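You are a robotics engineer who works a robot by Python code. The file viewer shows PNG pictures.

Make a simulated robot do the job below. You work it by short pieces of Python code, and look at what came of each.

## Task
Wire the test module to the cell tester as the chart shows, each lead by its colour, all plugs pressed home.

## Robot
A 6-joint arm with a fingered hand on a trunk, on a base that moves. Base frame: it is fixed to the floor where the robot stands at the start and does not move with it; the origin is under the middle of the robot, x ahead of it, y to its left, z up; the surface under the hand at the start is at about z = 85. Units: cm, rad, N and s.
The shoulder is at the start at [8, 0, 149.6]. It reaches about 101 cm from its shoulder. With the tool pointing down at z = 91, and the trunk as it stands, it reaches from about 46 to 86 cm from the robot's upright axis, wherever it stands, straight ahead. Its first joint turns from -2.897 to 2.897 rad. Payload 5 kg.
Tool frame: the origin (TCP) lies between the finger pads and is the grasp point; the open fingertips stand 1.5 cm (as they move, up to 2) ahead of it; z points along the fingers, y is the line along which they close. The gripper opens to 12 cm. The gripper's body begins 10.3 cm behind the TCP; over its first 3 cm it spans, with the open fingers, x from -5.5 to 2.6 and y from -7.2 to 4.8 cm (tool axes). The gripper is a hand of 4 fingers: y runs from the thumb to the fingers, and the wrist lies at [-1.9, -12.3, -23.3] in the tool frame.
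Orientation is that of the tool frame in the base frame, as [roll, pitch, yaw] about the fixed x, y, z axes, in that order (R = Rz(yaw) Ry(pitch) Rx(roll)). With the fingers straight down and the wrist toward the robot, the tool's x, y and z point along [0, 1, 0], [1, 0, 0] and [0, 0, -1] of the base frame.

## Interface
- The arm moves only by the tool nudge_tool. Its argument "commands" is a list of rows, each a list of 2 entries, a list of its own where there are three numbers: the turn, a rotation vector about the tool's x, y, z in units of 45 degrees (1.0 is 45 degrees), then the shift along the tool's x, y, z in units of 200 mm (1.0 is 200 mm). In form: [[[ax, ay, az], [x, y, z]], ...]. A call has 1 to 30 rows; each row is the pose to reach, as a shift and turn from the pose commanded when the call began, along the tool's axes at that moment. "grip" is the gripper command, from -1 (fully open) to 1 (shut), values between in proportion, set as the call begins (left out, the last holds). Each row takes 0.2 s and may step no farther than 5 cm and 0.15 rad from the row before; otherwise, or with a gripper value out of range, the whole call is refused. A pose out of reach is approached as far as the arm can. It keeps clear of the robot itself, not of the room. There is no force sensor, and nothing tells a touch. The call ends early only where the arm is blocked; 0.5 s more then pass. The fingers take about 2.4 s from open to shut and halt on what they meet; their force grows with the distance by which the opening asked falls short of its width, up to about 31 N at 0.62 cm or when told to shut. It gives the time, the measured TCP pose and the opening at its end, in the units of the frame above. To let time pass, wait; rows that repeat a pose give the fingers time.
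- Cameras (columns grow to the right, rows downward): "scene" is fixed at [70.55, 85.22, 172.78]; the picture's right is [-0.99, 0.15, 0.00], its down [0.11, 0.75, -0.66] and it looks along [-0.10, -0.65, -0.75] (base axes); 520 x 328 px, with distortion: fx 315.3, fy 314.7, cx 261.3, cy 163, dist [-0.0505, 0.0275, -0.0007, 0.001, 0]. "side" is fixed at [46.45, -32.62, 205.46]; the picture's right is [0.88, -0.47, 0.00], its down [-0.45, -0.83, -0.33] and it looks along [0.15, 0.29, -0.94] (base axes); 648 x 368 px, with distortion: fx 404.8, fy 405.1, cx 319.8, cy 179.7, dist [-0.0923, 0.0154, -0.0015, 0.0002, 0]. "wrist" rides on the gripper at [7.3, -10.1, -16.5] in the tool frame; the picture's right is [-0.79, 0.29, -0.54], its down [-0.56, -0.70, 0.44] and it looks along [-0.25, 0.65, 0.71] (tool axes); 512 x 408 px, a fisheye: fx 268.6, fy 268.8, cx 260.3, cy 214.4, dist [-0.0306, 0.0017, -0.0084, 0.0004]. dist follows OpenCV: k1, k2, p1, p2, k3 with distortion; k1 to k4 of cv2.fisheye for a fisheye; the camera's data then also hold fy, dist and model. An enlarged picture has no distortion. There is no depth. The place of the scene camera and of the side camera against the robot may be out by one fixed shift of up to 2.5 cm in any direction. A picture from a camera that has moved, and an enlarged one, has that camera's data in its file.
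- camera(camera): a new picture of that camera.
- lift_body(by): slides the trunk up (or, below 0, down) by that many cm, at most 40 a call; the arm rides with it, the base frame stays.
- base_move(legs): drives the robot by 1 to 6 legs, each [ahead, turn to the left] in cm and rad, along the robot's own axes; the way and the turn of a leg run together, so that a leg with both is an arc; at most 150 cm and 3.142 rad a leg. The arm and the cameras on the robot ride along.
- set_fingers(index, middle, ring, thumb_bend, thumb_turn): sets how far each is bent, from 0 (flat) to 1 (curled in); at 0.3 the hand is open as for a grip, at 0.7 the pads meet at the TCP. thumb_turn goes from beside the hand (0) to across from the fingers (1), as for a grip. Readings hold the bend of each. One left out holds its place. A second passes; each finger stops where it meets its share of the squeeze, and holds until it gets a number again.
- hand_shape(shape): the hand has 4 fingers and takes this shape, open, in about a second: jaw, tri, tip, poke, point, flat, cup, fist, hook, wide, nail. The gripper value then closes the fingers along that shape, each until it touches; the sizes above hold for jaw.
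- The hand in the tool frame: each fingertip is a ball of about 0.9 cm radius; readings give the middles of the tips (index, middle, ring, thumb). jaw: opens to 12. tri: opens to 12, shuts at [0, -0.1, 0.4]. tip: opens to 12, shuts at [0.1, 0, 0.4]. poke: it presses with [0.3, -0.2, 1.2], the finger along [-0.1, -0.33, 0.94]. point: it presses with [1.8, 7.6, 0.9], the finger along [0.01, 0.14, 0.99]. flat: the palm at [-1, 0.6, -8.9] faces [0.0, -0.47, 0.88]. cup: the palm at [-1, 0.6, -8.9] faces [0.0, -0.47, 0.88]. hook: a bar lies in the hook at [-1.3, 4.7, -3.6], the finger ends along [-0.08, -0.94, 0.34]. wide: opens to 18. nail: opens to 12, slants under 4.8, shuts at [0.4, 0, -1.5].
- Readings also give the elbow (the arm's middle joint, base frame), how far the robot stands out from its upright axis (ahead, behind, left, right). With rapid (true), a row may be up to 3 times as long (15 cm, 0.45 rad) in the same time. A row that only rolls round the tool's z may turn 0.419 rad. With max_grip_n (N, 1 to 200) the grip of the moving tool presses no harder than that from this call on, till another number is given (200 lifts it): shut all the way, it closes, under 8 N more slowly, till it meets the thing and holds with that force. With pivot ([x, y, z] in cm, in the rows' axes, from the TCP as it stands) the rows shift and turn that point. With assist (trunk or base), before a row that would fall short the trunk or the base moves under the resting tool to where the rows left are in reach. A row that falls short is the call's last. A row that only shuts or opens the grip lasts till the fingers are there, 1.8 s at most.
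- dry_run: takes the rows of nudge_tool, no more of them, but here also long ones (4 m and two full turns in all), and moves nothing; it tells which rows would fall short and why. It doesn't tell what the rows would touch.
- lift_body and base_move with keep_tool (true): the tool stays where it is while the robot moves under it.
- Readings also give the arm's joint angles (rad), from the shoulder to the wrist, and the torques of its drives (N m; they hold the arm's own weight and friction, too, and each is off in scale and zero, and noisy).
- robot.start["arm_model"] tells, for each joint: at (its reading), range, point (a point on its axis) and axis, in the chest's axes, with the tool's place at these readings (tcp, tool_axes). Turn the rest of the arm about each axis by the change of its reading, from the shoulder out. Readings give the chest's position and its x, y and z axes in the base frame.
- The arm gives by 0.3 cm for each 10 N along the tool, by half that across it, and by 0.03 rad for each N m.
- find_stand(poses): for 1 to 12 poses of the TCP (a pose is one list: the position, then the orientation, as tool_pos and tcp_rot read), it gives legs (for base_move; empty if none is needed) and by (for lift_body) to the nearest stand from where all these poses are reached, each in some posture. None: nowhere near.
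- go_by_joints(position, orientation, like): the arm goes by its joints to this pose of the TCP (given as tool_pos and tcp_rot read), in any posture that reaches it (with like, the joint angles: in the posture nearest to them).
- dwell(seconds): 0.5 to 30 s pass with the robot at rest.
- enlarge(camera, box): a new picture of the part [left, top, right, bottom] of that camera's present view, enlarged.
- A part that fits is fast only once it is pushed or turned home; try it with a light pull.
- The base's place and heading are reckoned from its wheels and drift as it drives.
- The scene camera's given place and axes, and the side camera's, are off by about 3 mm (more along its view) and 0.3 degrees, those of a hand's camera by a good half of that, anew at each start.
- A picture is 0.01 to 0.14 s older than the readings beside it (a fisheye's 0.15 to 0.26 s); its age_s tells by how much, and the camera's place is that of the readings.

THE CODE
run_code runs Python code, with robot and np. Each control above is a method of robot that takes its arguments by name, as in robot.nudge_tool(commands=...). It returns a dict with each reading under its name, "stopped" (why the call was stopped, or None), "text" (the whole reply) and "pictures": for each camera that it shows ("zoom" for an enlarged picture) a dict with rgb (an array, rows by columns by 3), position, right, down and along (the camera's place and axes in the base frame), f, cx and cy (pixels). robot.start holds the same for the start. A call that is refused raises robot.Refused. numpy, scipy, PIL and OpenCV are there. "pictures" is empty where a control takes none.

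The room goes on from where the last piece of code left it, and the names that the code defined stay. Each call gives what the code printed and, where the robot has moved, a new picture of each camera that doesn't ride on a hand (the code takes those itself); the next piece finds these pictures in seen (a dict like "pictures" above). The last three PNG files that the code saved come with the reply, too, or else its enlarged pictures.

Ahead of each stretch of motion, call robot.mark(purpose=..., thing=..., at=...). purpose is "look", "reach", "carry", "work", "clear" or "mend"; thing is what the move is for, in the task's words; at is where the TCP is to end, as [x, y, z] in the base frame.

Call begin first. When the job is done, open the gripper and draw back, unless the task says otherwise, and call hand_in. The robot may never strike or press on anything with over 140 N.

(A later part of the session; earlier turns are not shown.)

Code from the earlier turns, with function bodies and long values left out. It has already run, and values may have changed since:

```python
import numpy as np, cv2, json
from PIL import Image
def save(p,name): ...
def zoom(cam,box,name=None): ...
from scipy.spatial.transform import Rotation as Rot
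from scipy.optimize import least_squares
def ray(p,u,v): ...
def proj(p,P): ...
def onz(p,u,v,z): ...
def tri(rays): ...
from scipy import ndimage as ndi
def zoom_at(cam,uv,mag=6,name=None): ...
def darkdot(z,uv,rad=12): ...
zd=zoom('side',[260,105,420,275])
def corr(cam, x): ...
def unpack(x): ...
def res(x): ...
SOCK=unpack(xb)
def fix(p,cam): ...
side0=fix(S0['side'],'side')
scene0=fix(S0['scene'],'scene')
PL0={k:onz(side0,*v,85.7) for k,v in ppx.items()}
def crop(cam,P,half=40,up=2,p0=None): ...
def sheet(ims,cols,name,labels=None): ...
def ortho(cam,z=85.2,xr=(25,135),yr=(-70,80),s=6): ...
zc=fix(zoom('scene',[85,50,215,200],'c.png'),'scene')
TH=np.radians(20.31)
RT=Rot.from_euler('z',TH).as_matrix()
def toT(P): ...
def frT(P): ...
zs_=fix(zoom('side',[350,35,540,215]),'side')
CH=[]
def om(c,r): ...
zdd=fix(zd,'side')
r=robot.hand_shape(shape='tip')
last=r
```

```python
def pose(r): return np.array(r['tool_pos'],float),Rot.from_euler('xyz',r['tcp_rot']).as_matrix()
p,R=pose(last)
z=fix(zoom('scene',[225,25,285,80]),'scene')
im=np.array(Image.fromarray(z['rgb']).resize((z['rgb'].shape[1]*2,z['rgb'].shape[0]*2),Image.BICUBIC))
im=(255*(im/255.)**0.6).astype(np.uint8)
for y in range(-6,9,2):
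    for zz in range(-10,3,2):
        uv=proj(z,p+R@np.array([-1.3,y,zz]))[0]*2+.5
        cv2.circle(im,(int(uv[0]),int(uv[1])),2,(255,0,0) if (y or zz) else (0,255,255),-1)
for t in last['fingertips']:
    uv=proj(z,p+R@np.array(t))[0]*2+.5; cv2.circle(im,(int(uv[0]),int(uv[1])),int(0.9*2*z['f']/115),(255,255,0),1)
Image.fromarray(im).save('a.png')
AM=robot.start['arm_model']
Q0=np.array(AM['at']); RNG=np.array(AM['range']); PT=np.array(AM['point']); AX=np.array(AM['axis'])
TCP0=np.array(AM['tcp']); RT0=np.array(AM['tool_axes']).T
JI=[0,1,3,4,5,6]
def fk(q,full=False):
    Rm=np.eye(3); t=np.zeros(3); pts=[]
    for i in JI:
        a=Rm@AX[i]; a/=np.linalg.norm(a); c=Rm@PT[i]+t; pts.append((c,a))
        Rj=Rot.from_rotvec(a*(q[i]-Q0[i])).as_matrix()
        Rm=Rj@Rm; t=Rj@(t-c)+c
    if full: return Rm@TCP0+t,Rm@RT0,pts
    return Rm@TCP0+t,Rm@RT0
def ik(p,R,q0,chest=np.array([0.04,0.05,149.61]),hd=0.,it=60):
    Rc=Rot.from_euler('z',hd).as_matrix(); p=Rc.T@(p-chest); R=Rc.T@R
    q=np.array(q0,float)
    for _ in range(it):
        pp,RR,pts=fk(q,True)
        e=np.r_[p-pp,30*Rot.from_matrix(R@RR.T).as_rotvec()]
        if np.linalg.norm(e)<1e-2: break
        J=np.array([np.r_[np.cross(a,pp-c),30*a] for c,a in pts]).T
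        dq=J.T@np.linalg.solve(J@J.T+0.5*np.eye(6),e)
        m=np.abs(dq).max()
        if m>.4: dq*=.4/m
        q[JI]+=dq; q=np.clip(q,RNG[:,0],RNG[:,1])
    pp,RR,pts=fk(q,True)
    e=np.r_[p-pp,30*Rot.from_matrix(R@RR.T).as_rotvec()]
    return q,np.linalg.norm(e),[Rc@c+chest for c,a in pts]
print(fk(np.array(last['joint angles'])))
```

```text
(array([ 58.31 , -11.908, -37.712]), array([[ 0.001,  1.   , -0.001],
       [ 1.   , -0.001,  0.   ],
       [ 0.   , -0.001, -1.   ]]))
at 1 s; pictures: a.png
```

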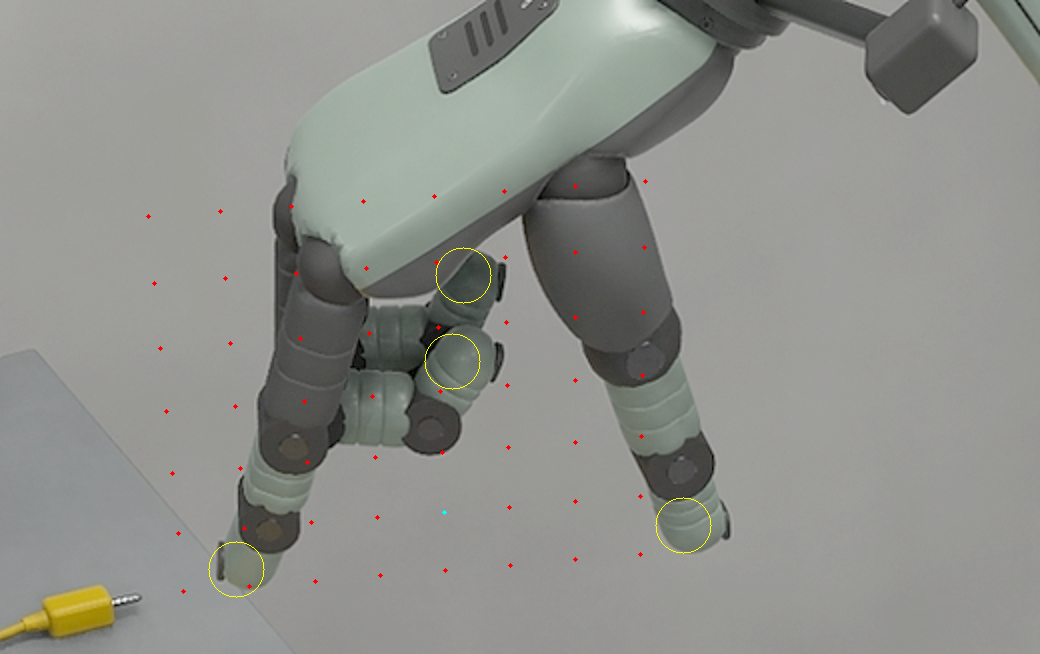

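```python
import time
def bright(z,name,g=.6):
    Image.fromarray((255*(z['rgb']/255.)**g).astype(np.uint8)).save(name)
za=fix(zoom('scene',[280,170,440,328]),'scene'); bright(za,'a.png')
zb=fix(zoom('side',[130,80,290,240]),'side'); bright(zb,'b.png')
zc2=fix(zoom('side',[340,270,500,368]),'side'); bright(zc2,'c.png')
z=fix(zoom('scene',[225,25,285,80]),'scene')
def onplane(o,d,P,n): return o+d*((P-o)@n)/(d@n)
for nm,uv,x in (('midDIP',(432,427),-1.25+.9),('ringDIP',(441,338),-3.45+.9),('idxPIP',(293,447),1.6),('idxDIP',(270,530),1.1),('thIP',(682,470),1),('thMP',(645,360),1.4),('idxMCP',(322,262),1.5)):
    o,d=ray(z,(uv[0]-.5)/2,(uv[1]-.5)/2); print(nm,R.T@(onplane(o,d,p+R[:,0]*x,R[:,0])-p))
```

```text
midDIP [-0.35   0.382 -3.436]
ringDIP [-2.55  -0.195 -4.977]
idxPIP [ 1.6    4.589 -4.307]
idxDIP [ 1.1    5.388 -1.382]
thIP [ 1.    -6.824 -2.219]
thMP [ 1.4   -5.606 -6.071]
idxMCP [ 1.5    3.457 -9.803]
at 1 s; pictures: a.png, b.png, c.png
```

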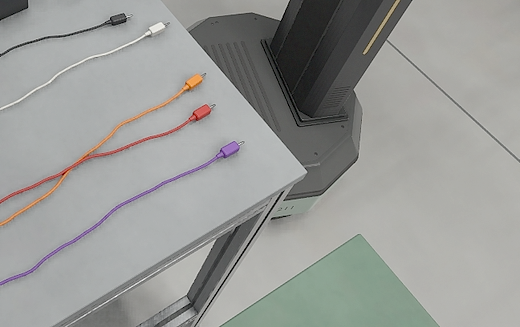

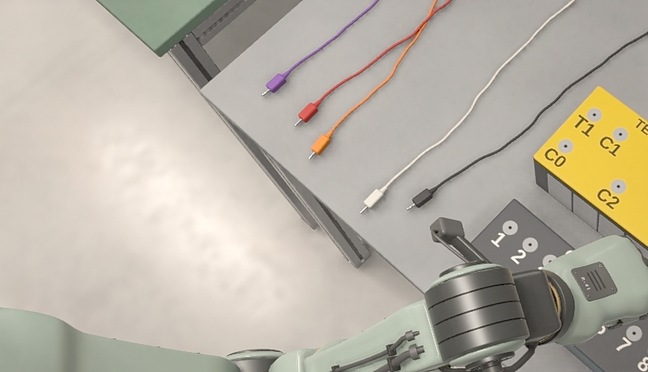

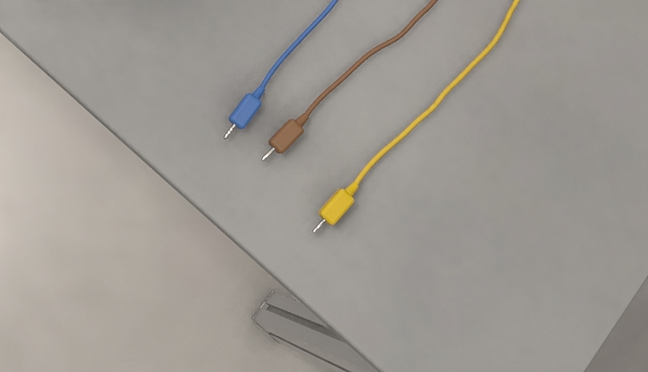

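```python
from scipy.spatial import ConvexHull
DIM=dict(L=2.8,W=1.6,r=0.25,pl=1.4,pr=0.18)
def sph(n=60):
    i=np.arange(n)+.5; ph=np.arccos(1-2*i/n); th=np.pi*(1+5**.5)*i
    return np.c_[np.cos(th)*np.sin(ph),np.sin(th)*np.sin(ph),np.cos(ph)]
def sil_support(z,C,rad,ang):
    # outline of the hull of spheres: support values for directions ang
    uv=proj(z,C); dep=(C-z['position'])@z['along']
    n=np.c_[np.cos(ang),np.sin(ang)]
    xy=(uv-[z['cx'],z['cy']])/z['f']
    rr=rad*z['f']/dep[:,None]*np.sqrt(1+(xy@n.T)**2)
    return uv,n,uv@n.T+rr,rr
def plug_parts(c,Rp,D):
    # plug frame: x = pin direction
    a=D['L']/2-D['r']; b=D['W']/2-D['r']
    B=np.array([[i*a,j*b,k*b] for i in(-1,1) for j in(-1,1) for k in(-1,1)])@Rp.T+c
    Pn=np.array([[D['L']/2,0,0],[D['L']/2+D['pl']-D['pr'],0,0]])@Rp.T+c
    return (B,D['r']),(Pn,D['pr'])
def outline(z,C,rad,step=3.):
    # list of (i,j,t,angle): point between sphere i and j
    ang=np.linspace(0,2*np.pi,360,endpoint=False)
    uv,n,h,rr=sil_support(z,C,rad,ang); am=h.argmax(0); out=[]; acc=0
    for k in range(360):
        i,j=am[k],am[(k+1)%360]
        acc+=rr[i,k]*np.pi/180
        if acc>=step: out.append((i,i,0.,ang[k],0)); acc=0
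        if i!=j:
            m=int(np.linalg.norm(uv[i]-uv[j])/step)
            for t in (np.arange(m)+.5)/max(m,1): out.append((i,j,t,ang[k]+np.pi/360,0))
    return np.array(out)
def outpts(z,C,rad,O):
    i=O[:,0].astype(int); j=O[:,1].astype(int); t=O[:,2:3]; P=C[i]*(1-t)+C[j]*t
    uv=proj(z,P); dep=(P-z['position'])@z['along']; n=np.c_[np.cos(O[:,3]),np.sin(O[:,3])]
    xy=(uv-[z['cx'],z['cy']])/z['f']
    rr=rad*z['f']/dep*np.sqrt(1+((xy*n).sum(1))**2)
    return uv+n*rr[:,None],n,P
def inside(z,C,rad,pts,m=0):
    ang=np.linspace(0,2*np.pi,90,endpoint=False); uv,n,h,rr=sil_support(z,C,rad,ang)
    return ((pts@n.T)<h.max(0)+m).all(1)
def samp(img,pts):
    return np.stack([ndi.map_coordinates(img[...,k],[pts[...,1],pts[...,0]],order=1,mode='nearest') for k in range(img.shape[2])],-1)
def feat(z):
    if 'feat' not in z:
        im=z['rgb'].astype(float); s=im.sum(2,keepdims=True)+30
        z['feat']=ndi.gaussian_filter(np.concatenate([im/s*6,np.log(s)*0.6],2),(.7,.7,0))
    return z['feat']
def edges(z,pts,n,rng):
    s=np.arange(-rng,rng+.01,.5); S=samp(feat(z),pts[:,None]+n[:,None]*s[None,:,None])
    g=np.linalg.norm(S[:,2:]-S[:,:-2],axis=2); s=s[1:-1]
    gw=g*np.exp(-.5*(s/(rng*.8))**2); k=gw.argmax(1); kk=np.clip(k,1,len(s)-2); r=np.arange(len(k))
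    a,b,c=g[r,kk-1],g[r,kk],g[r,kk+1]; off=np.clip(.5*(a-c)/np.minimum(a-2*b+c,-1e-9),-1,1)
    return s[kk]+off*.5,b
def fit_plug(pics,model,x0,prior=None,rngs=(6,4,3,2.5),occl=None,ret=False):
    x=np.array(x0,float)
    for rng in rngs:
        c,Rp,D=model(x); parts=plug_parts(c,Rp,D); data=[]
        for z in pics:
            sc=max(1,z['f']/np.linalg.norm(c-z['position'])/30)
            for pi,(C,rad) in enumerate(parts):
                O=outline(z,C,rad,(2.5 if pi==0 else 1.5)*sc); pts,n,P=outpts(z,C,rad,O)
                h,w=z['rgb'].shape[:2]; ok=(pts[:,0]>4)&(pts[:,0]<w-5)&(pts[:,1]>4)&(pts[:,1]<h-5)
                ok&=~inside(z,*parts[1-pi],pts,2*sc)
                if pi==0:
                    ok&=~inside(z,np.array([[-D['L']/2,0,0],[-D['L']/2-1.2,0,0]])@Rp.T+c,.42,pts,1)
                if occl is not None:
                    for (Co,ro) in occl:
                        ins=inside(z,Co,ro,pts,2)
                        if np.linalg.norm(Co.mean(0)-z['position'])<np.linalg.norm(c-z['position'])+.3: ok&=~ins
                if ok.sum()==0: continue
                O,pts,n=O[ok],pts[ok],n[ok]
                off,g=edges(z,pts,n,rng*sc if pi==0 else min(rng,3)*sc)
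                data.append((z,pi,O,pts+n*off[:,None],n,np.clip(g/0.12,0,1)/np.sqrt(sc)))
        def rs(x):
            parts=plug_parts(*model(x)); r=[]
            for z,pi,O,tg,n,w in data:
                r.append(((outpts(z,*parts[pi],O)[0]-tg)*n).sum(1)*w)
            r=np.concatenate(r); r=np.sign(r)*np.sqrt(np.log1p((r/.7)**2))
            return np.r_[r,prior(x)] if prior else r
        s=least_squares(rs,x,diff_step=None,x_scale=1.,max_nfev=25); x=s.x
    if ret: return x,s
    return x,np.sqrt(np.mean(s.fun**2))
def draw_plug(z,c,Rp,D,half=None,up=2,g=.8):
    im=(255*(z['rgb']/255.)**g).astype(np.uint8); l=t=0
    if half:
        cc=proj(z,c+Rp[:,0]*.5)[0]; l,t=int(cc[0])-half,int(cc[1])-half
        im=np.array(Image.fromarray(im).crop((l,t,l+2*half,t+2*half)))
    im=cv2.resize(im,None,fx=up,fy=up,interpolation=cv2.INTER_CUBIC)
    for C,rad in plug_parts(c,Rp,D):
        pts=outpts(z,C,rad,outline(z,C,rad,5/up))[0]
        for q in (pts-[l,t]+.5)*up-.5: cv2.circle(im,(int(round(q[0])),int(round(q[1]))),0,(0,255,255),-1)
    return im
def Rz(a): return Rot.from_euler('z',a).as_matrix()
P0={'side':side0,'scene':scene0}
def look(cam,P,mag=6): return fix(zoom_at(cam,proj(P0[cam],P)[0],mag),cam)
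ims=[]
for k,a in (('red_n',180),('orange_n',190),('purple_n',180),('blue_n',180),('yellow_n',180),('red_f',0)):
    pics=[look(c,PL0[k]) for c in ('side','scene')]
    # start from the colour blob's middle
    rays=[]
    for z in pics:
        uv=proj(z,PL0[k])[0]; F=feat(z)[...,:3]; ref=samp(F,uv[None])[0]; m=np.linalg.norm(F-ref,axis=2)<.55*np.linalg.norm(ref-np.median(F.reshape(-1,3),0))
        m=ndi.binary_opening(m,iterations=6); lab,_=ndi.label(m); m=lab==lab[int(uv[1]),int(uv[0])]; cy,cx=ndi.center_of_mass(m); rays.append(ray(z,cx,cy))
    X,e=tri(rays)
    def model(x): return x[:3],Rz(x[3]),dict(L=x[4],W=x[5],r=x[6],pl=x[7],pr=x[8])
    x,rms=fit_plug(pics,model,np.r_[X,TH+np.radians(a),2.8,1.6,.25,1.4,.18],rngs=(6,5,4,3,2.5,2.5))
    print(k,toT(x[:3]),np.degrees(x[3]-TH).round(1),x[4:],round(rms,2),np.round(e,2))
    ims+=[draw_plug(z,*model(x),half=55) for z in pics]
sheet(ims,6,'a.png')
```

```text
red_n [49.459 22.38  85.91 ] 183.3 [2.686 1.368 0.3   1.376 0.024] 0.62 [0.03 0.03]
orange_n [47.146 17.27  85.918] 188.4 [2.77  1.402 0.348 4.262 0.009] 0.54 [0. 0.]
purple_n [49.676 29.407 85.935] 180.7 [2.813 1.406 0.364 1.376 0.012] 0.64 [0.03 0.03]
blue_n [ 49.514 -60.884  85.834] 180.8 [2.699 1.345 0.248 1.309 0.068] 0.45 [0.09 0.09]
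yellow_n [ 48.541 -70.754  85.792] 174.9 [2.749 1.394 0.308 1.32  0.062] 0.45 [0.12 0.12]
red_f [97.56  18.796 85.891] -2.5 [2.778 1.389 0.339 1.363 0.125] 0.61 [0.02 0.02]
at 1 s; pictures: a.png
```

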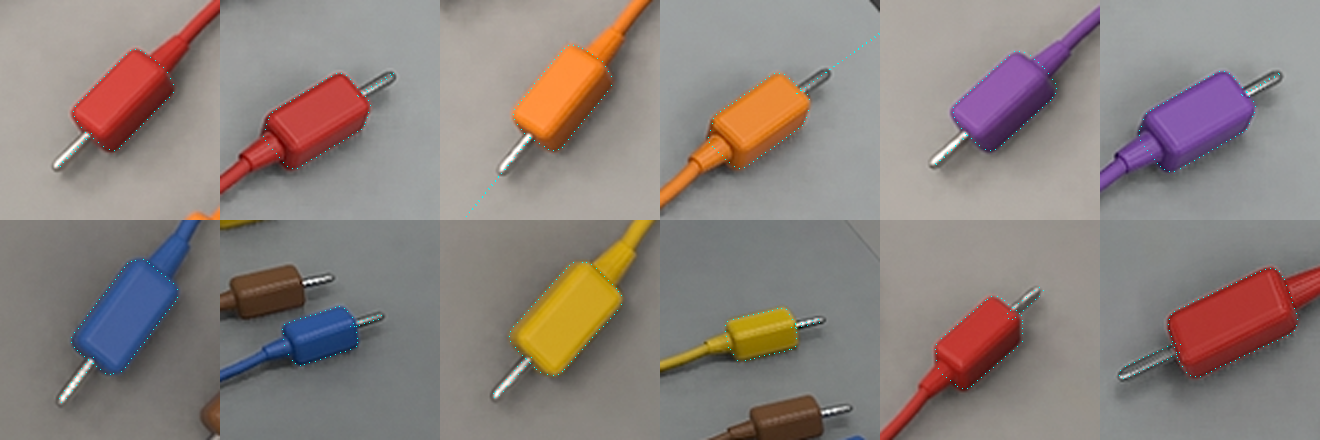

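```python
DIM=dict(L=2.66,W=1.33,r=0.27,pl=1.45,pr=0.17)
DN=np.array([0,0,-1.]); ZT=85.2
def dirT(a): return frT([np.cos(np.radians(a)),np.sin(np.radians(a)),0])
def R_pick(a,t):
    p=dirT(a); t=np.radians(t); y=np.cross(DN,p); z=DN*np.cos(t)+p*np.sin(t)
    return np.c_[np.cross(y,z),y,z]
def R_ins(a,t):
    # a: azimuth (table frame) toward which the hand leans; t: tilt at the pick
    h=dirT(a); t=np.radians(t); y=np.cross(DN,h); z=DN*np.sin(t)-h*np.cos(t)
    return np.c_[np.cross(y,z),y,z]
def chain(pts,n=4):
    o=[]
    for a,b in zip(pts[:-1],pts[1:]):
        for t in np.linspace(0,1,n,endpoint=False): o.append(np.array(a)*(1-t)+np.array(b)*t)
    return o+[np.array(pts[-1],float)]
HS=np.array(chain([(0,1.9,.45,.9),(.1,2.8,-1.2,.95),(.4,3.7,-4,1.1),(.9,3.2,-9,1.4)],3)+chain([(0,-1.9,.4,.9),(0,-2.8,-1.8,1.05),(.2,-3.7,-5.3,1.3),(.6,-4,-10,2.0)],3)
 +chain([(-1.15,-.4,-5,.9),(-1.25,.4,-3.3,1),(-1.3,3.8,-3.8,1.1),(-1.4,3.4,-9.5,1.3)],2)+chain([(-3.4,-1,-6.4,.9),(-3.45,-.1,-4.8,.95),(-3.6,3.4,-5,1.05),(-4.3,2.8,-9.3,1.6)],2)
 +chain([(1,2.5,-9.6,1.6),(.4,-5.5,-14,2.2)],3)+chain([(-4.4,2.5,-9.6,1.6),(-3.6,-5.5,-14,2.3)],3)+chain([(-1.9,-7,-16.3,3.2),(-1.9,-12.3,-23.3,4.6)],2)+chain([(1,-8.5,-17.5,.7),(5,-10,-17.5,.7)],2)+[np.array((7.6,-10.8,-17.3,1.9))])
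def boxd(P,lo,hi):
    d=np.maximum(np.array(lo)-P,P-np.array(hi)); return np.linalg.norm(np.maximum(d,0),axis=1)+np.minimum(d.max(1),0)
ca=np.arctan2(96.87-82.68,115.9-89.4)
def scene_d(P):
    P=toT(P); Q=P-[82.68,0,89.4]; Q=np.c_[Q[:,0]*np.cos(ca)-Q[:,2]*np.sin(ca),Q[:,1],Q[:,0]*np.sin(ca)+Q[:,2]*np.cos(ca)]
    return dict(table=boxd(P,(41.3,-91,80),(110.5,37,ZT)),mod=boxd(P,(63.3,-41.4,85),(77.6,-9.3,94.8)),tes=boxd(P,(48.5,-44.6,85),(58.3,-10.6,91)),chart=np.minimum(boxd(Q,(-.1,-57.6,-.2),(.6,-15.6,30.2)),boxd(P,(82.5,-52.6,85),(99.1,-20.7,86))))
def arm_sph(pts):
    sh=pts[1]; el=pts[2]; f0=pts[3]; w=pts[4]; u=(w-f0)/np.linalg.norm(w-f0)
    return np.array(chain([np.r_[sh,7],np.r_[el,5.5]],6)+chain([np.r_[f0-u*6,5],np.r_[w,4.3]],7))
def clear(p,R,pts=None):
    P=HS[:,:3]@R.T+p; d={k:float((v-HS[:,3])[(HS[:,2]<-.5)].min().round(1)) for k,v in scene_d(P).items()}
    if pts is not None:
        A=arm_sph(pts); d['arm']=float(min((v-A[:,3]).min() for v in scene_d(A[:,:3]).values()).round(1))
    return d
SEEDS=[np.array([.3,.3,0,2.1,.2,-1.8,-.2]),np.array([0,.6,0,1.2,-1.2,-1.3,1.2]),np.array([0,.6,0,1.2,1.2,-1.3,-1.2]),np.array([0,.6,0,1.,0,-1.3,1.5])]
def ikb(p,R,chest,hd):
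    best=None
    for s in SEEDS:
        s=s.copy(); v=Rz(hd).T@(p-chest)-[8,0,0]; s[0]=-np.arctan2(v[1],v[0])
        q,e,pts=ik(p,R,s,chest,hd)
        if best is None or e<best[1]-.05: best=(q,e,pts)
        if e<.05: break
    return best
tests=[('blue_n',frT([49.5,-60.9,86.4]),R_pick(181,50)),('yellow_n',frT([48.5,-70.7,86.4]),R_pick(175,50)),('white_n',frT([46.5,5.8,86.4]),R_pick(185,45)),
('freeR',frT([72,-66,86.4]),R_pick(0,50)),('freeR2',frT([78,-62,86.4]),R_pick(-20,50)),('freeL',frT([80,5,86.4]),R_pick(30,50))]+[(k,SOCK[k]+[0,0,1.7],R_ins(90,50)) for k in ('9','4','1','T2','C6','C3','C1')]
for c,hd in (((12,-42,140),0),):
    for n,p,R in tests:
        q,e,pts=ikb(p,R,frT(c),TH+hd); print(n,q.round(2),round(e,2),'elb',toT(pts[2]).round(0),clear(p,R,pts))
print([toT(onz(side0,*uv,22)) for uv in ((265,290),(250,325),(232,252),(215,357))])
```

```text
blue_n [ 0.58  0.6   0.    0.89  0.27 -2.01 -1.73] 19.56 elb [ 42. -56. 109.] {'table': 0.6, 'mod': 15.4, 'tes': 11.3, 'chart': 18.3, 'arm': 12.6}
yellow_n [ 0.74  0.86  0.    0.33  0.13 -2.01 -1.9 ] 8.3 elb [ 45. -65. 116.] {'table': 0.6, 'mod': 26.1, 'tes': 21.5, 'chart': 24.7, 'arm': 10.7}
white_n [-0.69  0.56  0.    0.94  0.96 -1.66 -0.68] 0.0 elb [ 39. -26. 108.] {'table': 0.8, 'mod': 3.4, 'tes': 8.3, 'chart': 18.9, 'arm': 2.9}
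freeR [ 0.34 -0.08  0.    1.78 -0.53 -0.79  1.73] 0.0 elb [ 21. -42.  99.] {'table': 0.6, 'mod': 12.3, 'tes': 8.1, 'chart': 11.9, 'arm': 6.1}
freeR2 [ 0.04  0.16  0.    1.51 -0.94 -1.21  2.32] 0.0 elb [ 30. -42. 100.] {'table': 0.6, 'mod': 1.1, 'tes': 6.1, 'chart': 4.2, 'arm': 1.4}
freeL [-0.91  0.67  0.    0.69 -1.07 -1.12  2.65] 0.0 elb [ 37. -20. 111.] {'table': 0.6, 'mod': 5.3, 'tes': 13.4, 'chart': 14.4, 'arm': 8.2}
9 [-0.55 -0.23  0.    2.28 -0.85 -1.63  0.06] 0.0 elb [ 15. -45. 100.] {'table': 7.0, 'mod': 3.8, 'tes': 1.2, 'chart': 23.7, 'arm': 16.4}
4 [-0.95  0.07  0.    1.97 -0.99 -1.92  0.28] 0.0 elb [ 24. -36. 100.] {'table': 7.0, 'mod': 3.8, 'tes': 1.2, 'chart': 23.7, 'arm': 14.2}
1 [-1.08  0.29  0.    1.69 -1.   -1.98  0.42] 0.01 elb [ 27. -29. 102.] {'table': 7.0, 'mod': 3.7, 'tes': 1.2, 'chart': 24.2, 'arm': 14.0}
T2 [-0.38  0.25  0.    1.86 -0.78 -1.57 -0.08] 0.01 elb [ 33. -37. 102.] {'table': 10.8, 'mod': 1.2, 'tes': 12.8, 'chart': 7.8, 'arm': 8.7}
C6 [-0.44  0.13  0.    2.03 -0.8  -1.63 -0.08] 0.0 elb [ 28. -38. 100.] {'table': 10.8, 'mod': 1.2, 'tes': 8.6, 'chart': 13.1, 'arm': 10.8}
C3 [-0.63  0.39  0.    1.64 -0.89 -1.68  0.12] 0.0 elb [ 35. -31. 104.] {'table': 10.8, 'mod': 1.2, 'tes': 12.9, 'chart': 8.2, 'arm': 9.2}
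C1 [-0.76  0.53  0.    1.42 -0.92 -1.72  0.26] 0.0 elb [ 37. -26. 107.] {'table': 10.8, 'mod': 1.2, 'tes': 13.0, 'chart': 8.4, 'arm': 10.6}
[array([ 23.525, -20.591,  22.   ]), array([  8.32 , -26.024,  22.   ]), array([25.69 ,  2.382, 22.   ]), array([-11.33 , -24.071,  22.   ])]
at 1 s; pictures: none, as the robot has not moved
```

```python
za=fix(zoom('scene',[270,265,380,328]),'scene'); bright(za,'a.png',.5)
def okpose(p,R,c,hd,zs=(156,150,144,138,132,126,120),mar=.06):
    out=[]
    for zc_ in zs:
        q,e,pts=ikb(p,R,frT([c[0],c[1],zc_]),TH+hd)
        m=np.minimum(q-RNG[:,0],RNG[:,1]-q)[JI]
        if e<.1 and m.min()>mar and m[2]>.3 and clear(p,R,pts)['arm']>1: out.append(zc_)
    return (max(out),min(out)) if out else None
tests=[('blue_n',frT([49.5,-60.9,86.4]),R_pick(181,50)),('yellow_n',frT([48.5,-70.7,86.4]),R_pick(175,50)),('brown_f',frT([97.8,-70.1,86.4]),R_pick(-5,50)),('yellow_f',frT([96.4,-74.5,86.4]),R_pick(-5,50)),
('white_n',frT([46.5,5.8,86.4]),R_pick(185,45)),('black_n',frT([50.7,.9,86.4]),R_pick(175,45)),('purple_n',frT([49.7,29.4,86.4]),R_pick(181,50)),
('freeR',frT([72,-66,86.4]),R_pick(0,50)),('freeL',frT([80,5,86.4]),R_pick(30,50))]+[(k+'L',SOCK[k]+[0,0,1.7],R_ins(90,50)) for k in ('9','3','T2','C1')]+[(k+'R',SOCK[k]+[0,0,1.7],R_ins(-90,50)) for k in ('9','3','T2','C1')]
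for n,p,R in tests:
    print(n.ljust(9),[okpose(p,R,(13,y),0) for y in (-15,-30,-45,-58)],clear(p,R))
```

```text
blue_n    [None, None, None, None] {'table': 0.6, 'mod': 15.4, 'tes': 11.3, 'chart': 18.3}
yellow_n  [None, None, None, None] {'table': 0.6, 'mod': 26.1, 'tes': 21.5, 'chart': 24.7}
brown_f   [(120, 120), (138, 132), (144, 126), (144, 126)] {'table': 0.6, 'mod': 11.2, 'tes': 21.5, 'chart': -0.9}
yellow_f  [None, (132, 132), (144, 126), (144, 132)] {'table': 0.6, 'mod': 15.3, 'tes': 22.6, 'chart': 3.6}
white_n   [(156, 156), (156, 138), (144, 132), (126, 126)] {'table': 0.8, 'mod': 3.4, 'tes': 8.3, 'chart': 18.9}
black_n   [(156, 156), (156, 138), (150, 138), (138, 132)] {'table': 0.8, 'mod': -0.4, 'tes': 4.8, 'chart': 14.7}
purple_n  [(144, 132), (132, 120), None, None] {'table': 0.6, 'mod': 22.6, 'tes': 26.7, 'chart': 32.5}
freeR     [(150, 132), (156, 132), (156, 126), (156, 126)] {'table': 0.6, 'mod': 12.3, 'tes': 8.1, 'chart': 11.9}
freeL     [(156, 132), (150, 132), (138, 132), None] {'table': 0.6, 'mod': 5.3, 'tes': 13.4, 'chart': 14.4}
9L        [(156, 144), (156, 150), (156, 144), (156, 144)] {'table': 7.0, 'mod': 3.8, 'tes': 1.2, 'chart': 23.7}
3L        [(156, 144), (156, 138), (156, 144), (156, 144)] {'table': 7.0, 'mod': 3.8, 'tes': 1.2, 'chart': 23.7}
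T2L       [(156, 132), (156, 132), (156, 132), (156, 132)] {'table': 10.8, 'mod': 1.2, 'tes': 12.8, 'chart': 7.8}
C1L       [(156, 132), (156, 132), (156, 126), (144, 120)] {'table': 10.8, 'mod': 1.2, 'tes': 13.0, 'chart': 8.4}
9R        [None, None, None, None] {'table': 7.0, 'mod': 4.8, 'tes': 1.2, 'chart': 18.6}
3R        [None, None, None, (156, 150)] {'table': 7.0, 'mod': 3.8, 'tes': 1.2, 'chart': 18.6}
T2R       [None, None, None, None] {'table': 10.8, 'mod': 1.2, 'tes': 13.4, 'chart': 3.4}
C1R       [None, None, None, (138, 138)] {'table': 10.8, 'mod': 1.2, 'tes': 12.9, 'chart': 4.0}
at 1 s; pictures: a.png
```

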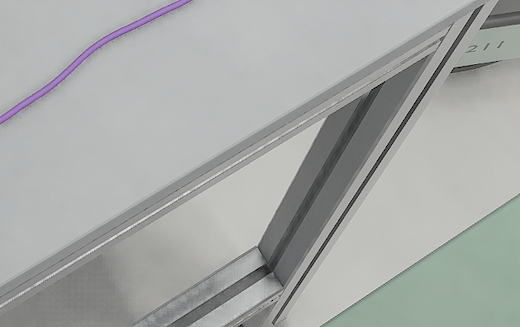

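```python
def margin(p,R,sh,hd=0,zs=(156,152,148,144,140,136,132,128)):
    best=(-9,None)
    c=np.array([sh[0]-8*np.cos(hd),sh[1]-8*np.sin(hd)])
    for zc_ in zs:
        q,e,pts=ikb(p,R,frT([c[0],c[1],zc_]),TH+hd)
        m=np.minimum(q-RNG[:,0],RNG[:,1]-q)[JI]; m[2]-=.2
        if e<.1 and m.min()>best[0]: best=(round(float(m.min()),2),zc_)
    return best
for n,p,R in [('blue_n50',frT([49.5,-60.9,86.4]),R_pick(181,50)),('blue_n42',frT([49.5,-60.9,86.4]),R_pick(181,42)),('brown_n45',frT([50.3,-64.3,86.4]),R_pick(170,45))]:
    for sx in (14,21,28):
        print(n,sx,[margin(p,R,(sx,y)) for y in (-56,-62,-68,-74)])
zoom('scene',[230,60,400,170],'a.png')
print([toT(onz(scene0,*uv,0)).round(0) for uv in ((272,122),(330,103),(385,75))])
```

```text
blue_n50 14 [(-9, None), (-9, None), (-9, None), (0.02, 148)]
blue_n50 21 [(-9, None), (0.11, 156), (0.12, 156), (0.18, 156)]
blue_n50 28 [(-9, None), (-9, None), (-9, None), (0.07, 156)]
blue_n42 14 [(0.07, 152), (0.04, 152), (0.07, 152), (0.13, 152)]
blue_n42 21 [(0.02, 156), (0.03, 156), (0.08, 156), (0.15, 156)]
blue_n42 28 [(-9, None), (-9, None), (0.0, 156), (0.09, 156)]
brown_n45 14 [(-9, None), (0.12, 152), (0.11, 152), (0.15, 152)]
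brown_n45 21 [(0.11, 156), (0.07, 156), (0.1, 156), (0.15, 156)]
brown_n45 28 [(-9, None), (-9, None), (0.0, 156), (0.08, 156)]
[array([  -9., -112.,    0.]), array([ -67., -110.,    0.]), array([-141., -119.,    0.])]
at 1 s; pictures: a.png
```

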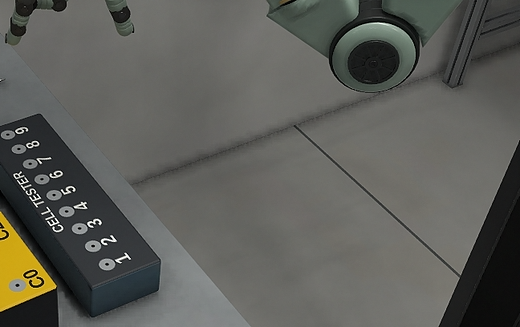

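```python
WT=RT0.T@(PT[5]-TCP0)
def wrap(a): return (a+np.pi)%(2*np.pi)-np.pi
def rotm(a,t):
    a=a/np.linalg.norm(a); K=np.array([[0,-a[2],a[1]],[a[2],0,-a[0]],[-a[1],a[0],0]]); return np.eye(3)+np.sin(t)*K+(1-np.cos(t))*K@K
_u=PT[3]-PT[1]; _f=PT[5]-PT[3]; _h=np.array([np.cos(-Q0[0]),np.sin(-Q0[0]),0])
LU=np.hypot(_u@_h,_u[2]); LF=np.hypot(_f@_h,_f[2]); AU=np.arctan2(_u@_h,-_u[2]); AF=np.arctan2(_f@_h,-_f[2])
# zero pose of the wrist
_R6=rotm(AX[4],-Q0[4]); _R7=_R6@rotm(AX[5],-Q0[5]); B5=AX[4]/np.linalg.norm(AX[4]); B6=_R6@AX[5]; B7=_R7@AX[6]; RTZ=_R7@rotm(AX[6],-Q0[6])@RT0
WB=np.c_[np.cross(B6,B5),B6,B5]; WB=Rot.from_matrix(WB).as_matrix()
print(B5,B7)
def ika(p,R,chest,hd,sgn=-1):
    Rc=Rz(hd); p=Rc.T@(p-chest); R=Rc.T@R; w=p+R@WT-PT[1]
    q=np.zeros(7); q[0]=-np.arctan2(w[1],w[0]); r=np.hypot(w[0],w[1]); d=np.hypot(r,w[2])
    c=(d*d-LU*LU-LF*LF)/(2*LU*LF); over=max(c-1,0); b=np.arccos(np.clip(c,-1,1))
    au=np.arctan2(r,-w[2])-np.arctan2(LF*np.sin(b),LU+LF*np.cos(b))
    q[1]=Q0[1]+au-AU; q[3]=Q0[3]+b-(AF-AU)
    R1=rotm(AX[0],q[0]-Q0[0]); R2=R1@rotm(AX[1],q[1]-Q0[1]); R4=R2@rotm(AX[3],q[3]-Q0[3])
    M=WB.T@(R4.T@R@RTZ.T)@WB
    t=np.arccos(np.clip(M[2,2],-1,1))*sgn
    q[5]=t; q[4]=np.arctan2(M[1,2]*sgn,M[0,2]*sgn); q[6]=np.arctan2(M[2,1]*sgn,-M[2,0]*sgn)
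    el=PT[1]+R2@_u; W=w+PT[1]; f0=W-R4@B5*23.1
    m=np.minimum(q-RNG[:,0],RNG[:,1]-q); m[2]=9; m[3]=min(m[3],b-.25)-over*10
    return q,m.min(),[Rc@x+chest for x in (PT[0],PT[1],el,f0,W)]
p,R=pose(last); print(ika(p,R,np.array(last['chest position']),0)[:2])
print(ika(frT([72,-66,86.4]),R_pick(0,50),frT([12,-42,140]),TH)[:2])
def mgn(p,R,sh,hd=np.radians(-73)):
    best=(-9,0)
    for zc_ in np.arange(155.5,124,-1.5):
        c=frT([sh[0]-8*np.cos(hd),sh[1]-8*np.sin(hd),zc_])
        m=min(ika(p+[0,0,dz],R,c,TH+hd)[1] for dz in (0,2.5))
        if m>best[0]: best=(round(m,2),zc_)
    return '%5.2f@%d'%best
for n,p,R in [('blue_n45',frT([49.5,-60.9,86.4]),R_pick(181,45)),('brown_n45',frT([50.3,-64.3,86.4]),R_pick(170,45)),('yellow_n45',frT([48.5,-70.7,86.4]),R_pick(175,45))]:
    for sx in (14,18,22):
        print(n,sx,[mgn(p,R,(sx,y)) for y in (-60,-65,-70,-75,-80)])
```

```text
[ 0.607 -0.221  0.763] [ 0.607 -0.22   0.763]
(array([ 0.349,  0.298,  0.   ,  2.14 ,  0.215, -1.817, -0.231]), np.float64(0.18980362053293054))
(array([ 0.342, -0.077,  0.   ,  1.783, -0.533, -0.793,  1.729]), np.float64(0.7824898205871276))
blue_n45 14 ['-0.09@151', '-0.01@152', ' 0.03@152', ' 0.08@152', ' 0.10@151']
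blue_n45 18 ['-0.01@155', ' 0.01@155', ' 0.05@155', ' 0.11@155', ' 0.15@155']
blue_n45 22 ['-0.10@155', '-0.06@155', '-0.01@155', ' 0.06@155', ' 0.13@155']
brown_n45 14 ['-0.05@151', ' 0.02@152', ' 0.04@152', ' 0.12@154', ' 0.16@152']
brown_n45 18 ['-0.04@154', ' 0.03@155', ' 0.06@155', ' 0.12@155', ' 0.18@155']
brown_n45 22 ['-0.07@155', '-0.04@155', ' 0.01@155', ' 0.07@155', ' 0.15@155']
yellow_n45 14 ['-0.14@149', '-0.09@152', '-0.05@152', ' 0.03@154', ' 0.08@154']
yellow_n45 18 ['-0.07@154', '-0.03@155', '-0.03@155', ' 0.00@155', ' 0.05@155']
yellow_n45 22 ['-0.11@155', '-0.12@155', '-0.10@155', '-0.05@155', ' 0.01@155']
at 1 s; pictures: none, as the robot has not moved
```

```python
for t in (30,35,40):
  for n,P,a in [('blue_n',[49.5,-60.9,86.4],181),('brown_n',[50.3,-64.3,86.4],170),('yellow_n',[48.5,-70.7,86.4],175)]:
    print(t,n,[mgn(frT(P),R_pick(a,t),s) for s in ((18,-50),(18,-56),(18,-62),(18,-68),(22,-56),(22,-62))])
for k in ('blue_f','brown_f','yellow_f','blue_n','brown_n','yellow_n','black_n','white_n','black_f','green_l'):
    pics=[look(c,PL0[k]) for c in (('side','scene') if k[-1]=='n' or k in('black_f','green_l') else ('side',))]
    a={'blue_f':0,'brown_f':-10,'yellow_f':-10,'blue_n':181,'brown_n':172,'yellow_n':175,'black_n':168,'white_n':182,'black_f':-12,'green_l':90}[k]
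    def model(x): return np.r_[x[:2],85.86],Rz(x[2]),DIM
    X=onz(pics[0],*proj(pics[0],PL0[k])[0],86.2)
    x,rms=fit_plug(pics,model,np.r_[X[:2],TH+np.radians(a)],rngs=(9,7,5,4,3,2.5,2.5))
    PL0[k+'_fit']=x; print(k,toT(np.r_[x[:2],0])[:2],np.degrees(x[2]-TH).round(1),round(rms,2),[clear(np.r_[x[:2],86.4],R_pick(np.degrees(x[2]-TH),t))['chart'] for t in (40,45,50,55)])
    PL0[k+'_im']=draw_plug(pics[0],*model(x),half=55)
ks=[k for k in PL0 if k.endswith('_im')]; sheet([PL0.pop(k) for k in ks],5,'a.png',ks)
```

```text
30 blue_n ['-0.07@155', '-0.05@155', '-0.01@155', ' 0.05@155', '-0.10@155', '-0.05@155']
30 brown_n ['-0.01@155', '-0.01@155', ' 0.02@155', ' 0.08@155', '-0.07@155', '-0.03@155']
30 yellow_n ['-0.01@155', '-0.06@155', '-0.06@155', '-0.03@155', '-0.12@155', '-0.11@155']
35 blue_n ['-0.06@155', '-0.06@155', '-0.02@155', ' 0.03@155', '-0.12@155', '-0.07@155']
35 brown_n [' 0.01@155', '-0.01@155', ' 0.01@155', ' 0.06@155', '-0.08@155', '-0.05@155']
35 yellow_n ['-0.09@154', '-0.04@155', '-0.06@155', '-0.04@155', '-0.12@155', '-0.13@155']
40 blue_n ['-0.09@155', '-0.05@155', '-0.03@155', ' 0.02@155', '-0.12@155', '-0.09@155']
40 brown_n ['-0.08@152', ' 0.00@155', ' 0.01@155', ' 0.05@155', '-0.08@155', '-0.06@155']
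40 yellow_n ['-0.12@151', '-0.08@154', '-0.05@155', '-0.04@155', '-0.11@155', '-0.13@155']
blue_f [ 97.643 -59.823] -2.7 0.67 [-2.4, -2.5, -2.5, -2.4]
brown_f [ 97.971 -70.069] -10.0 0.76 [-1.4, -1.1, -1.1, -1.8]
yellow_f [ 96.512 -74.552] -8.2 0.81 [2.7, 2.9, 3.0, 3.0]
blue_n [ 49.524 -60.888] 182.7 0.68 [20.8, 19.2, 17.7, 16.4]
brown_n [ 50.156 -64.553] 175.1 0.69 [21.7, 21.3, 20.9, 20.6]
yellow_n [ 48.52  -70.742] 177.3 0.76 [25.2, 24.8, 24.6, 24.4]
black_n [50.962  0.622] 171.8 0.77 [17.0, 15.0, 13.2, 11.4]
white_n [46.338  5.601] 182.2 0.68 [20.7, 19.0, 17.3, 15.8]
black_f [98.578 -6.783] -9.6 0.83 [7.1, 7.1, 7.1, 7.1]
green_l [104.095  -7.517] 92.4 0.92 [-3.0, -2.2, -1.4, -0.6]
at 1 s; pictures: a.png
```

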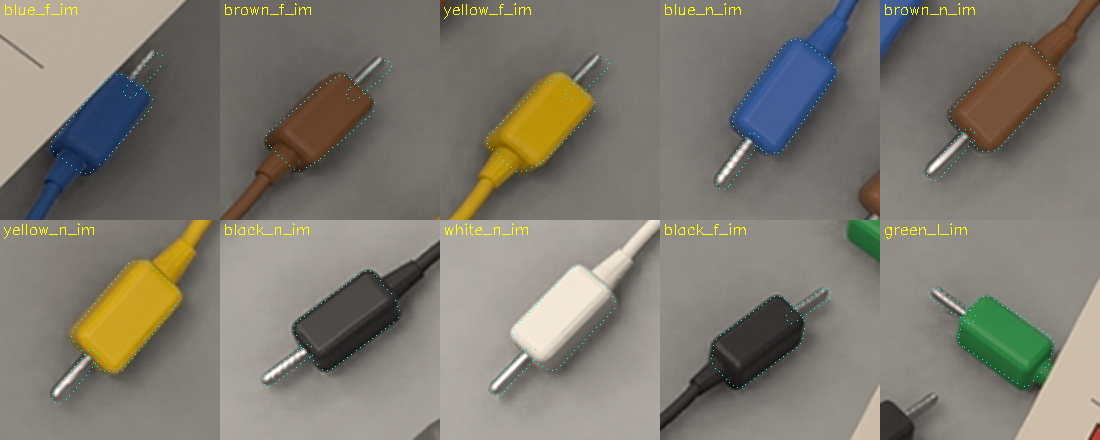

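```python
print('leg',[toT(onz(zc2,*uv,0)).round(1) for uv in ((252,316),(272,292),(270,334))], 'left leg',[toT(onz(zb,*uv,0)).round(1) for uv in ((357,268),(370,252))])
zq=fix(zoom('side',[130,230,290,368]),'side'); bright(zq,'a.png')
for t in (45,50,54):
  for n,P,a in [('blue_n',[49.5,-60.9,86.4],182),('brown_n',[50.2,-64.5,86.4],175),('yellow_n',[48.5,-70.7,86.4],177)]:
    o=[]
    for sh in ((16,-72),(19,-72),(16,-76),(19,-76),(22,-76),(19,-79)):
        hd=np.radians(-55); o.append('%5.2f@%d'%max((ika(frT(P),R_pick(a,t),frT([sh[0]-8*np.cos(hd),sh[1]-8*np.sin(hd),z_]),TH+hd)[1],z_) for z_ in (155.8,154,152,150)))
    print(t,n,o)
```

```text
leg [array([ 43.2, -87.7,   0. ]), array([ 47.3, -87.9,   0. ]), array([ 43.1, -90.8,   0. ])] left leg [array([43. , 33.5,  0. ]), array([47.8, 34. ,  0. ])]
45 blue_n [' 0.13@154', ' 0.16@155', ' 0.12@152', ' 0.21@155', ' 0.15@155', ' 0.19@155']
45 brown_n [' 0.15@154', ' 0.15@155', ' 0.19@154', ' 0.19@155', ' 0.14@155', ' 0.22@155']
45 yellow_n [' 0.07@154', ' 0.07@155', ' 0.09@155', ' 0.09@155', ' 0.04@155', ' 0.12@155']
50 blue_n [' 0.03@152', ' 0.12@154', ' 0.07@150', ' 0.13@154', ' 0.17@155', ' 0.12@152']
50 brown_n [' 0.09@152', ' 0.10@154', ' 0.13@152', ' 0.14@154', ' 0.15@155', ' 0.17@154']
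50 yellow_n [' 0.03@152', ' 0.02@154', ' 0.04@152', ' 0.08@155', ' 0.05@155', ' 0.12@155']
54 blue_n ['-0.01@150', ' 0.06@152', '-0.03@150', ' 0.11@152', ' 0.12@154', ' 0.07@152']
54 brown_n [' 0.06@150', ' 0.05@152', ' 0.08@150', ' 0.08@152', ' 0.09@154', ' 0.12@152']
54 yellow_n ['-0.03@150', '-0.03@152', '-0.02@150', ' 0.03@154', ' 0.08@155', ' 0.08@154']
at 1 s; pictures: a.png
```

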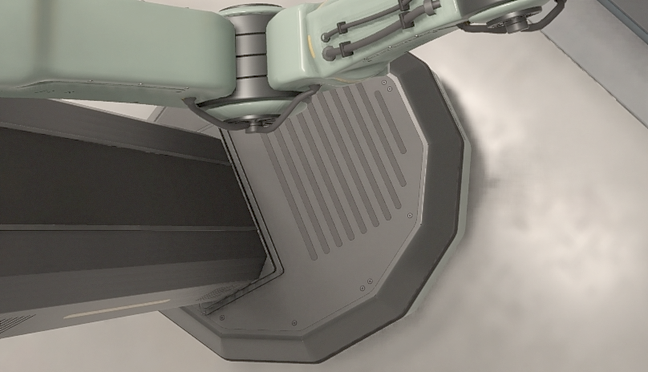

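```python
for zz in (15,25): print([onz(zq,*uv,zz)[:2].round(1) for uv in ((440,72),(470,140),(460,230),(408,315),(318,363),(228,360),(158,312))])
print('column',[onz(zq,*uv,28)[:2].round(1) for uv in ((284,272),(205,315))])
def drive(st,legs,n=12):
    x,y,h=st; out=[]
    for a,t in legs:
        for i in range(n):
            x+=a/n*np.cos(h+t/n/2)*np.sinc(t/n/2/np.pi); y+=a/n*np.sin(h+t/n/2)*np.sinc(t/n/2/np.pi); h+=t/n; out.append((x,y,h))
    return np.array(out)
goal=np.array([18-8*np.cos(np.radians(-50)),-75.5-8*np.sin(np.radians(-50))]); hg=np.radians(-50); print(goal)
def f(v): return drive((0,0,-TH),[(0,v[0]),(v[1],0),(24,hg+TH-v[0])])[-1][:2]-goal
v=least_squares(f,[-1.1,50]).x; LEGS=[(0,v[0]),(v[1],0),(24,hg+TH-v[0])]; print(LEGS)
CHA=frT([*goal,155.3])
Pn=frT([49.5,-60.9,86.4]); Rn=R_pick(182,47)
for back,dt in ((0,0),(4,0),(10,0),(20,0),(24,-10),(26,-15)):
    Rr=R_pick(182,47+dt); pp=Pn-Rr[:,2]*back
    q,m,pts=ika(pp,Rr,CHA,TH+hg); print(back,toT(pp).round(1),q.round(2),round(m,2),clear(pp,Rr,pts))
```

```text
[array([29.7,  5.9]), array([29.3, -7.7]), array([ 21.1, -20.7]), array([  7.4, -28.9]), array([ -9.1, -28.5]), array([-22.3, -20.9]), array([-30.1,  -8.3])]
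[array([30.4,  3.8]), array([30.1, -9. ]), array([ 22.3, -21.4]), array([  9.3, -29.1]), array([ -6.3, -28.8]), array([-18.8, -21.6]), array([-26.2,  -9.6])]
column [array([ -5.1, -13.9]), array([-18.6, -13.9])]
[ 12.858 -69.372]
[(0, np.float64(-1.1348297135785461)), (np.float64(47.68038257201138), 0), (24, np.float64(0.6166414586614297))]
0 [ 49.5 -60.9  86.4] [-0.93  0.51  0.    0.52  0.68 -1.78 -1.38] 0.07 {'table': 0.8, 'mod': 15.3, 'tes': 11.3, 'chart': 18.8, 'arm': 11.4}
4 [ 52.4 -60.8  89.1] [-0.93  0.57  0.    0.51  0.69 -1.82 -1.35] 0.05 {'table': 3.5, 'mod': 14.7, 'tes': 11.2, 'chart': 17.8, 'arm': 14.1}
10 [ 56.8 -60.6  93.2] [-0.93  0.7   0.    0.39  0.69 -1.83 -1.35] -0.07 {'table': 7.6, 'mod': 14.4, 'tes': 11.8, 'chart': 15.4, 'arm': 16.5}
20 [ 64.1 -60.4 100. ] [-0.93  0.92  0.    0.21  0.69 -1.86 -1.33] -1.14 {'table': 14.4, 'mod': 15.5, 'tes': 16.5, 'chart': 12.2, 'arm': 14.2}
24 [ 63.9 -60.4 105.6] [-0.93  0.66  0.    0.96  0.78 -2.09 -1.1 ] -0.08 {'table': 20.0, 'mod': 18.8, 'tes': 20.0, 'chart': 16.6, 'arm': 19.0}
26 [ 63.3 -60.4 108.4] [-0.93  0.59  0.    1.2   0.82 -2.15 -1.02] -0.14 {'table': 22.9, 'mod': 20.9, 'tes': 22.1, 'chart': 19.5, 'arm': 22.2}
at 1 s; pictures: none, as the robot has not moved
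```

```python
from scipy.interpolate import CubicSpline, PchipInterpolator
from scipy.spatial.transform import Slerp
def chest_of(r):
    A=np.array(r['chest axes']); return np.array(r['chest position'],float),np.arctan2(A[0][1],A[0][0])
def rel_rows(path,p0,R0):
    return [[(Rot.from_matrix(R0.T@R).as_rotvec()/(np.pi/4)).tolist(),(R0.T@(p-p0)/20).tolist()] for p,R in path]
def retime(ps,Rs,vl=4.2,va=.135,nmin=2,ramp=2.0):
    ps=np.array(ps); rr=Rot.from_matrix(np.array(Rs))
    d=np.maximum(np.linalg.norm(np.diff(ps,axis=0),axis=1)/vl,(rr[:-1].inv()*rr[1:]).magnitude()/va)+1e-9
    s=np.r_[0,np.cumsum(d)]; n=max(nmin,int(np.ceil(s[-1]+ramp)))
    t=np.arange(n)+.5; w=np.minimum(1,np.minimum(t,n-t)/max(ramp,1e-3)) if ramp else np.ones(n)
    while (w/w.sum()*s[-1]).max()>1.0:
        n+=1; t=np.arange(n)+.5; w=np.minimum(1,np.minimum(t,n-t)/ramp)
    u=np.minimum(np.cumsum(w)/w.sum()*s[-1],s[-1]); sl=Slerp(s,rr)
    return [(np.array([np.interp(x,s,ps[:,k]) for k in range(3)]),sl(x).as_matrix()) for x in u]
def fkw(q,ch,hd):
    p,R=fk(q); return Rz(hd)@p+ch,Rz(hd)@R
def dense_j(qs,r=None,n=120):
    r=r or last; ch,hd=chest_of(r); p0,R0=pose(r); q0=ika(p0,R0,ch,hd)[0]
    qs=np.array([q0]+list(qs)); s=np.r_[0,np.cumsum(np.linalg.norm(np.diff(qs,axis=0),axis=1))]
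    Q=PchipInterpolator(s,qs)(np.linspace(0,s[-1],n)); o=[fkw(q,ch,hd) for q in Q]
    return [a for a,b in o],[b for a,b in o]
def dense_c(way,r=None,n=150):
    # smooth curve through poses; orientation by slerp between way poses
    r=r or last; way=[pose(r)]+list(way); P=np.array([w[0] for w in way]); rr=Rot.from_matrix(np.array([w[1] for w in way]))
    d=np.maximum(np.linalg.norm(np.diff(P,axis=0),axis=1),25*(rr[:-1].inv()*rr[1:]).magnitude())+1e-6; s=np.r_[0,np.cumsum(d)]
    u=np.linspace(0,s[-1],n); u[-1]=s[-1]
    return list(PchipInterpolator(s,toT(P))(u)@RT.T),list(Slerp(s,rr)(u).as_matrix())
def check(path,r=None,show=True):
    ch,hd=chest_of(r or last); ms=[];cl=[];qs=[]
    for p,R in path:
        q,m,pts=ika(p,R,ch,hd); ms.append(np.minimum(q-RNG[:,0],RNG[:,1]-q)[JI].min() if m>-.25 else m); cl.append(clear(p,R,pts)); qs.append(q)
    qs=np.array(qs); dq=np.abs(np.diff(qs,axis=0)).max() if len(qs)>1 else 0
    if show: print('rows',len(path),'joint margin %.2f at %d'%(min(ms),np.argmin(ms)),'max dq %.2f'%dq,{k:min(c[k] for c in cl) for k in cl[0]},'q end',qs[-1].round(2))
    return min(ms)
def dry(path):
    r=robot.dry_run(commands=rel_rows(path[:30],*pose(last))); print(r['text'][:600])
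def brief(r):
    p,R=pose(r); print('t',r['t'],'T',toT(p).round(2),'gap',r['finger_gap'],'tips',r['fingertips'][0],r['fingertips'][3],'q',r['joint angles'],'stopped',r['stopped'])
def run(path,**kw):
    global last
    k=int(np.ceil(len(path)/30)); n=int(np.ceil(len(path)/k)); ref=pose(last)
    for i in range(0,len(path),n):
        seg=path[i:i+n]; last=robot.nudge_tool(commands=rel_rows(seg,*ref),**kw); ref=seg[-1]; kw={}
        if last['stopped']: break
    p,R=pose(last); brief(last); print('  err',toT(p-path[-1][0]).round(2),Rot.from_matrix(R@path[-1][1].T).as_rotvec().round(3))
    return last
goal=np.array([13,-67.5]); hg=np.radians(-55); CHA=frT([*goal,155.3])
v=least_squares(f,[-1.1,50]).x; LEGS=[(0,v[0]),(v[1],0),(24,hg+TH-v[0])]; print(LEGS)
print(ika(Pn,R_pick(182,46),CHA,TH+hg)[:2])
qT=np.array([-0.98,0.72,0,0.72,0.68,-1.85,-1.3])
pT,RTr=fkw(qT,CHA,TH+hg); print(toT(pT),clear(pT,RTr))
mins={}
for x,y,h in drive((0,0,-TH),LEGS):
    c=frT([x,y,155.3]); p_,R_=fkw(qT,c,h+TH); cl=clear(p_,R_,ika(p_,R_,c,h+TH)[2]); cl['wall']=toT(HS[:,:3]@R_.T+p_)[:,1].min()+110
    for k in cl: mins[k]=min(mins.get(k,99),cl[k])
print(mins)
fake=dict(last); fake['chest position']=list(np.array(last['chest position'])+[0,0,5.7]); fake['tool_pos']=list(np.array(last['tool_pos'])+[0,0,5.7])
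path=retime(*dense_j([qT],fake)); check(path,fake); print([toT(p).round(0) for p,R in path[::3]])
```

```text
[(0, np.float64(-1.1128591534040726)), (np.float64(45.49831068046783), 0), (24, np.float64(0.5074044358872396))]
(array([-0.989,  0.499,  0.   ,  0.552,  0.662, -1.799, -1.401]), np.float64(0.09394074912421674))
[ 67.574 -60.592  99.452] {'table': 13.9, 'mod': 15.9, 'tes': 17.9, 'chart': 11.7}
{'table': 13.9, 'mod': 6.7, 'tes': 8.1, 'chart': 11.7, 'arm': 17.6, 'wall': np.float64(27.325293855065652)}
rows 22 joint margin 0.16 at 21 max dq 0.07 {'table': 14.0, 'mod': 13.3, 'tes': 18.1, 'chart': 23.7, 'arm': 26.6} q end [-0.98  0.72  0.    0.72  0.68 -1.85 -1.3 ]
[array([ 51., -31., 117.]), array([ 57., -22., 114.]), array([ 61., -12., 110.]), array([ 62.,  -0., 107.]), array([ 60.,  12., 104.]), array([ 55.,  22., 102.]), array([ 47.,  32., 100.]), array([41., 37., 99.])]
at 1 s; pictures: none, as the robot has not moved
```

```python
robot.mark(purpose='reach',thing='near plug of the blue lead',at=Pn.round(1).tolist())
last=robot.lift_body(by=5.7); brief(last); print(last['chest position'])
path=retime(*dense_j([qT])); dry(path)
run(path,grip=0.55)
print(last['text'])
w1=robot.camera(camera='wrist')['pictures']['wrist']; save(w1,'a.png')
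```

```text
t 2.2 T [ 50.62 -31.21 117.51] gap 11.59 tips [-0.03, 6.41, 0.56] [-0.02, -7.09, 0.3] q [0.349, 0.297, 0.0, 2.143, 0.213, -1.817, -0.229] stopped None
[0.01, -0.01, 155.22]
every row is in reach
fingertips at the last pose, as now bent (base frame): [[20.5, 52.1, 98.9], [28.3, 51.4, 103.7], [30.0, 52.9, 103.5], [31.4, 44.3, 99.4]]
t 6.9 T [41.   36.64 99.34] gap 2.7 tips [0.14, 2.2, 0.52] [-0.07, -2.26, 0.26] q [-0.977, 0.716, 0.0, 0.731, 0.675, -1.854, -1.295] stopped None
  err [ 0.05 -0.09 -0.03] [-0.003 -0.007 -0.001]
t: 6.9
tool_pos: [25.73, 48.59, 99.34]
tcp_rot: [-3.114, -0.513, -2.214]
finger_gap: 2.7
shape: tip
bend: [0.61, 0.93, 0.95, 0.61, 1.0]
fingertips: [[0.14, 2.2, 0.52], [-1.03, -0.31, -5.5], [-3.26, -0.86, -6.54], [-0.07, -2.26, 0.26]]
joint angles: [-0.977, 0.716, 0.0, 0.731, 0.675, -1.854, -1.295]
joint torques: [-0.4, 24.51, -0.52, 8.64, 1.68, -0.79, 0.14]
elbow: [25.05, 24.47, 126.78]
joints allow a turn about the tool's z of: [2.443, -0.175]
trunk travel left (down, up): [-83.2, 0.8]
robot x, y, heading: [0.21, -0.1, -0.001]
stands out: [49.7, 29.6, 59.1, 33.8]
chest position: [0.03, 0.03, 155.22]
chest axes: [[1.0, -0.0001, -0.0001], [0.0001, 1.0, -0.0003], [0.0001, 0.0003, 1.0]]
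at 7 s; pictures: scene, side, a.png
```

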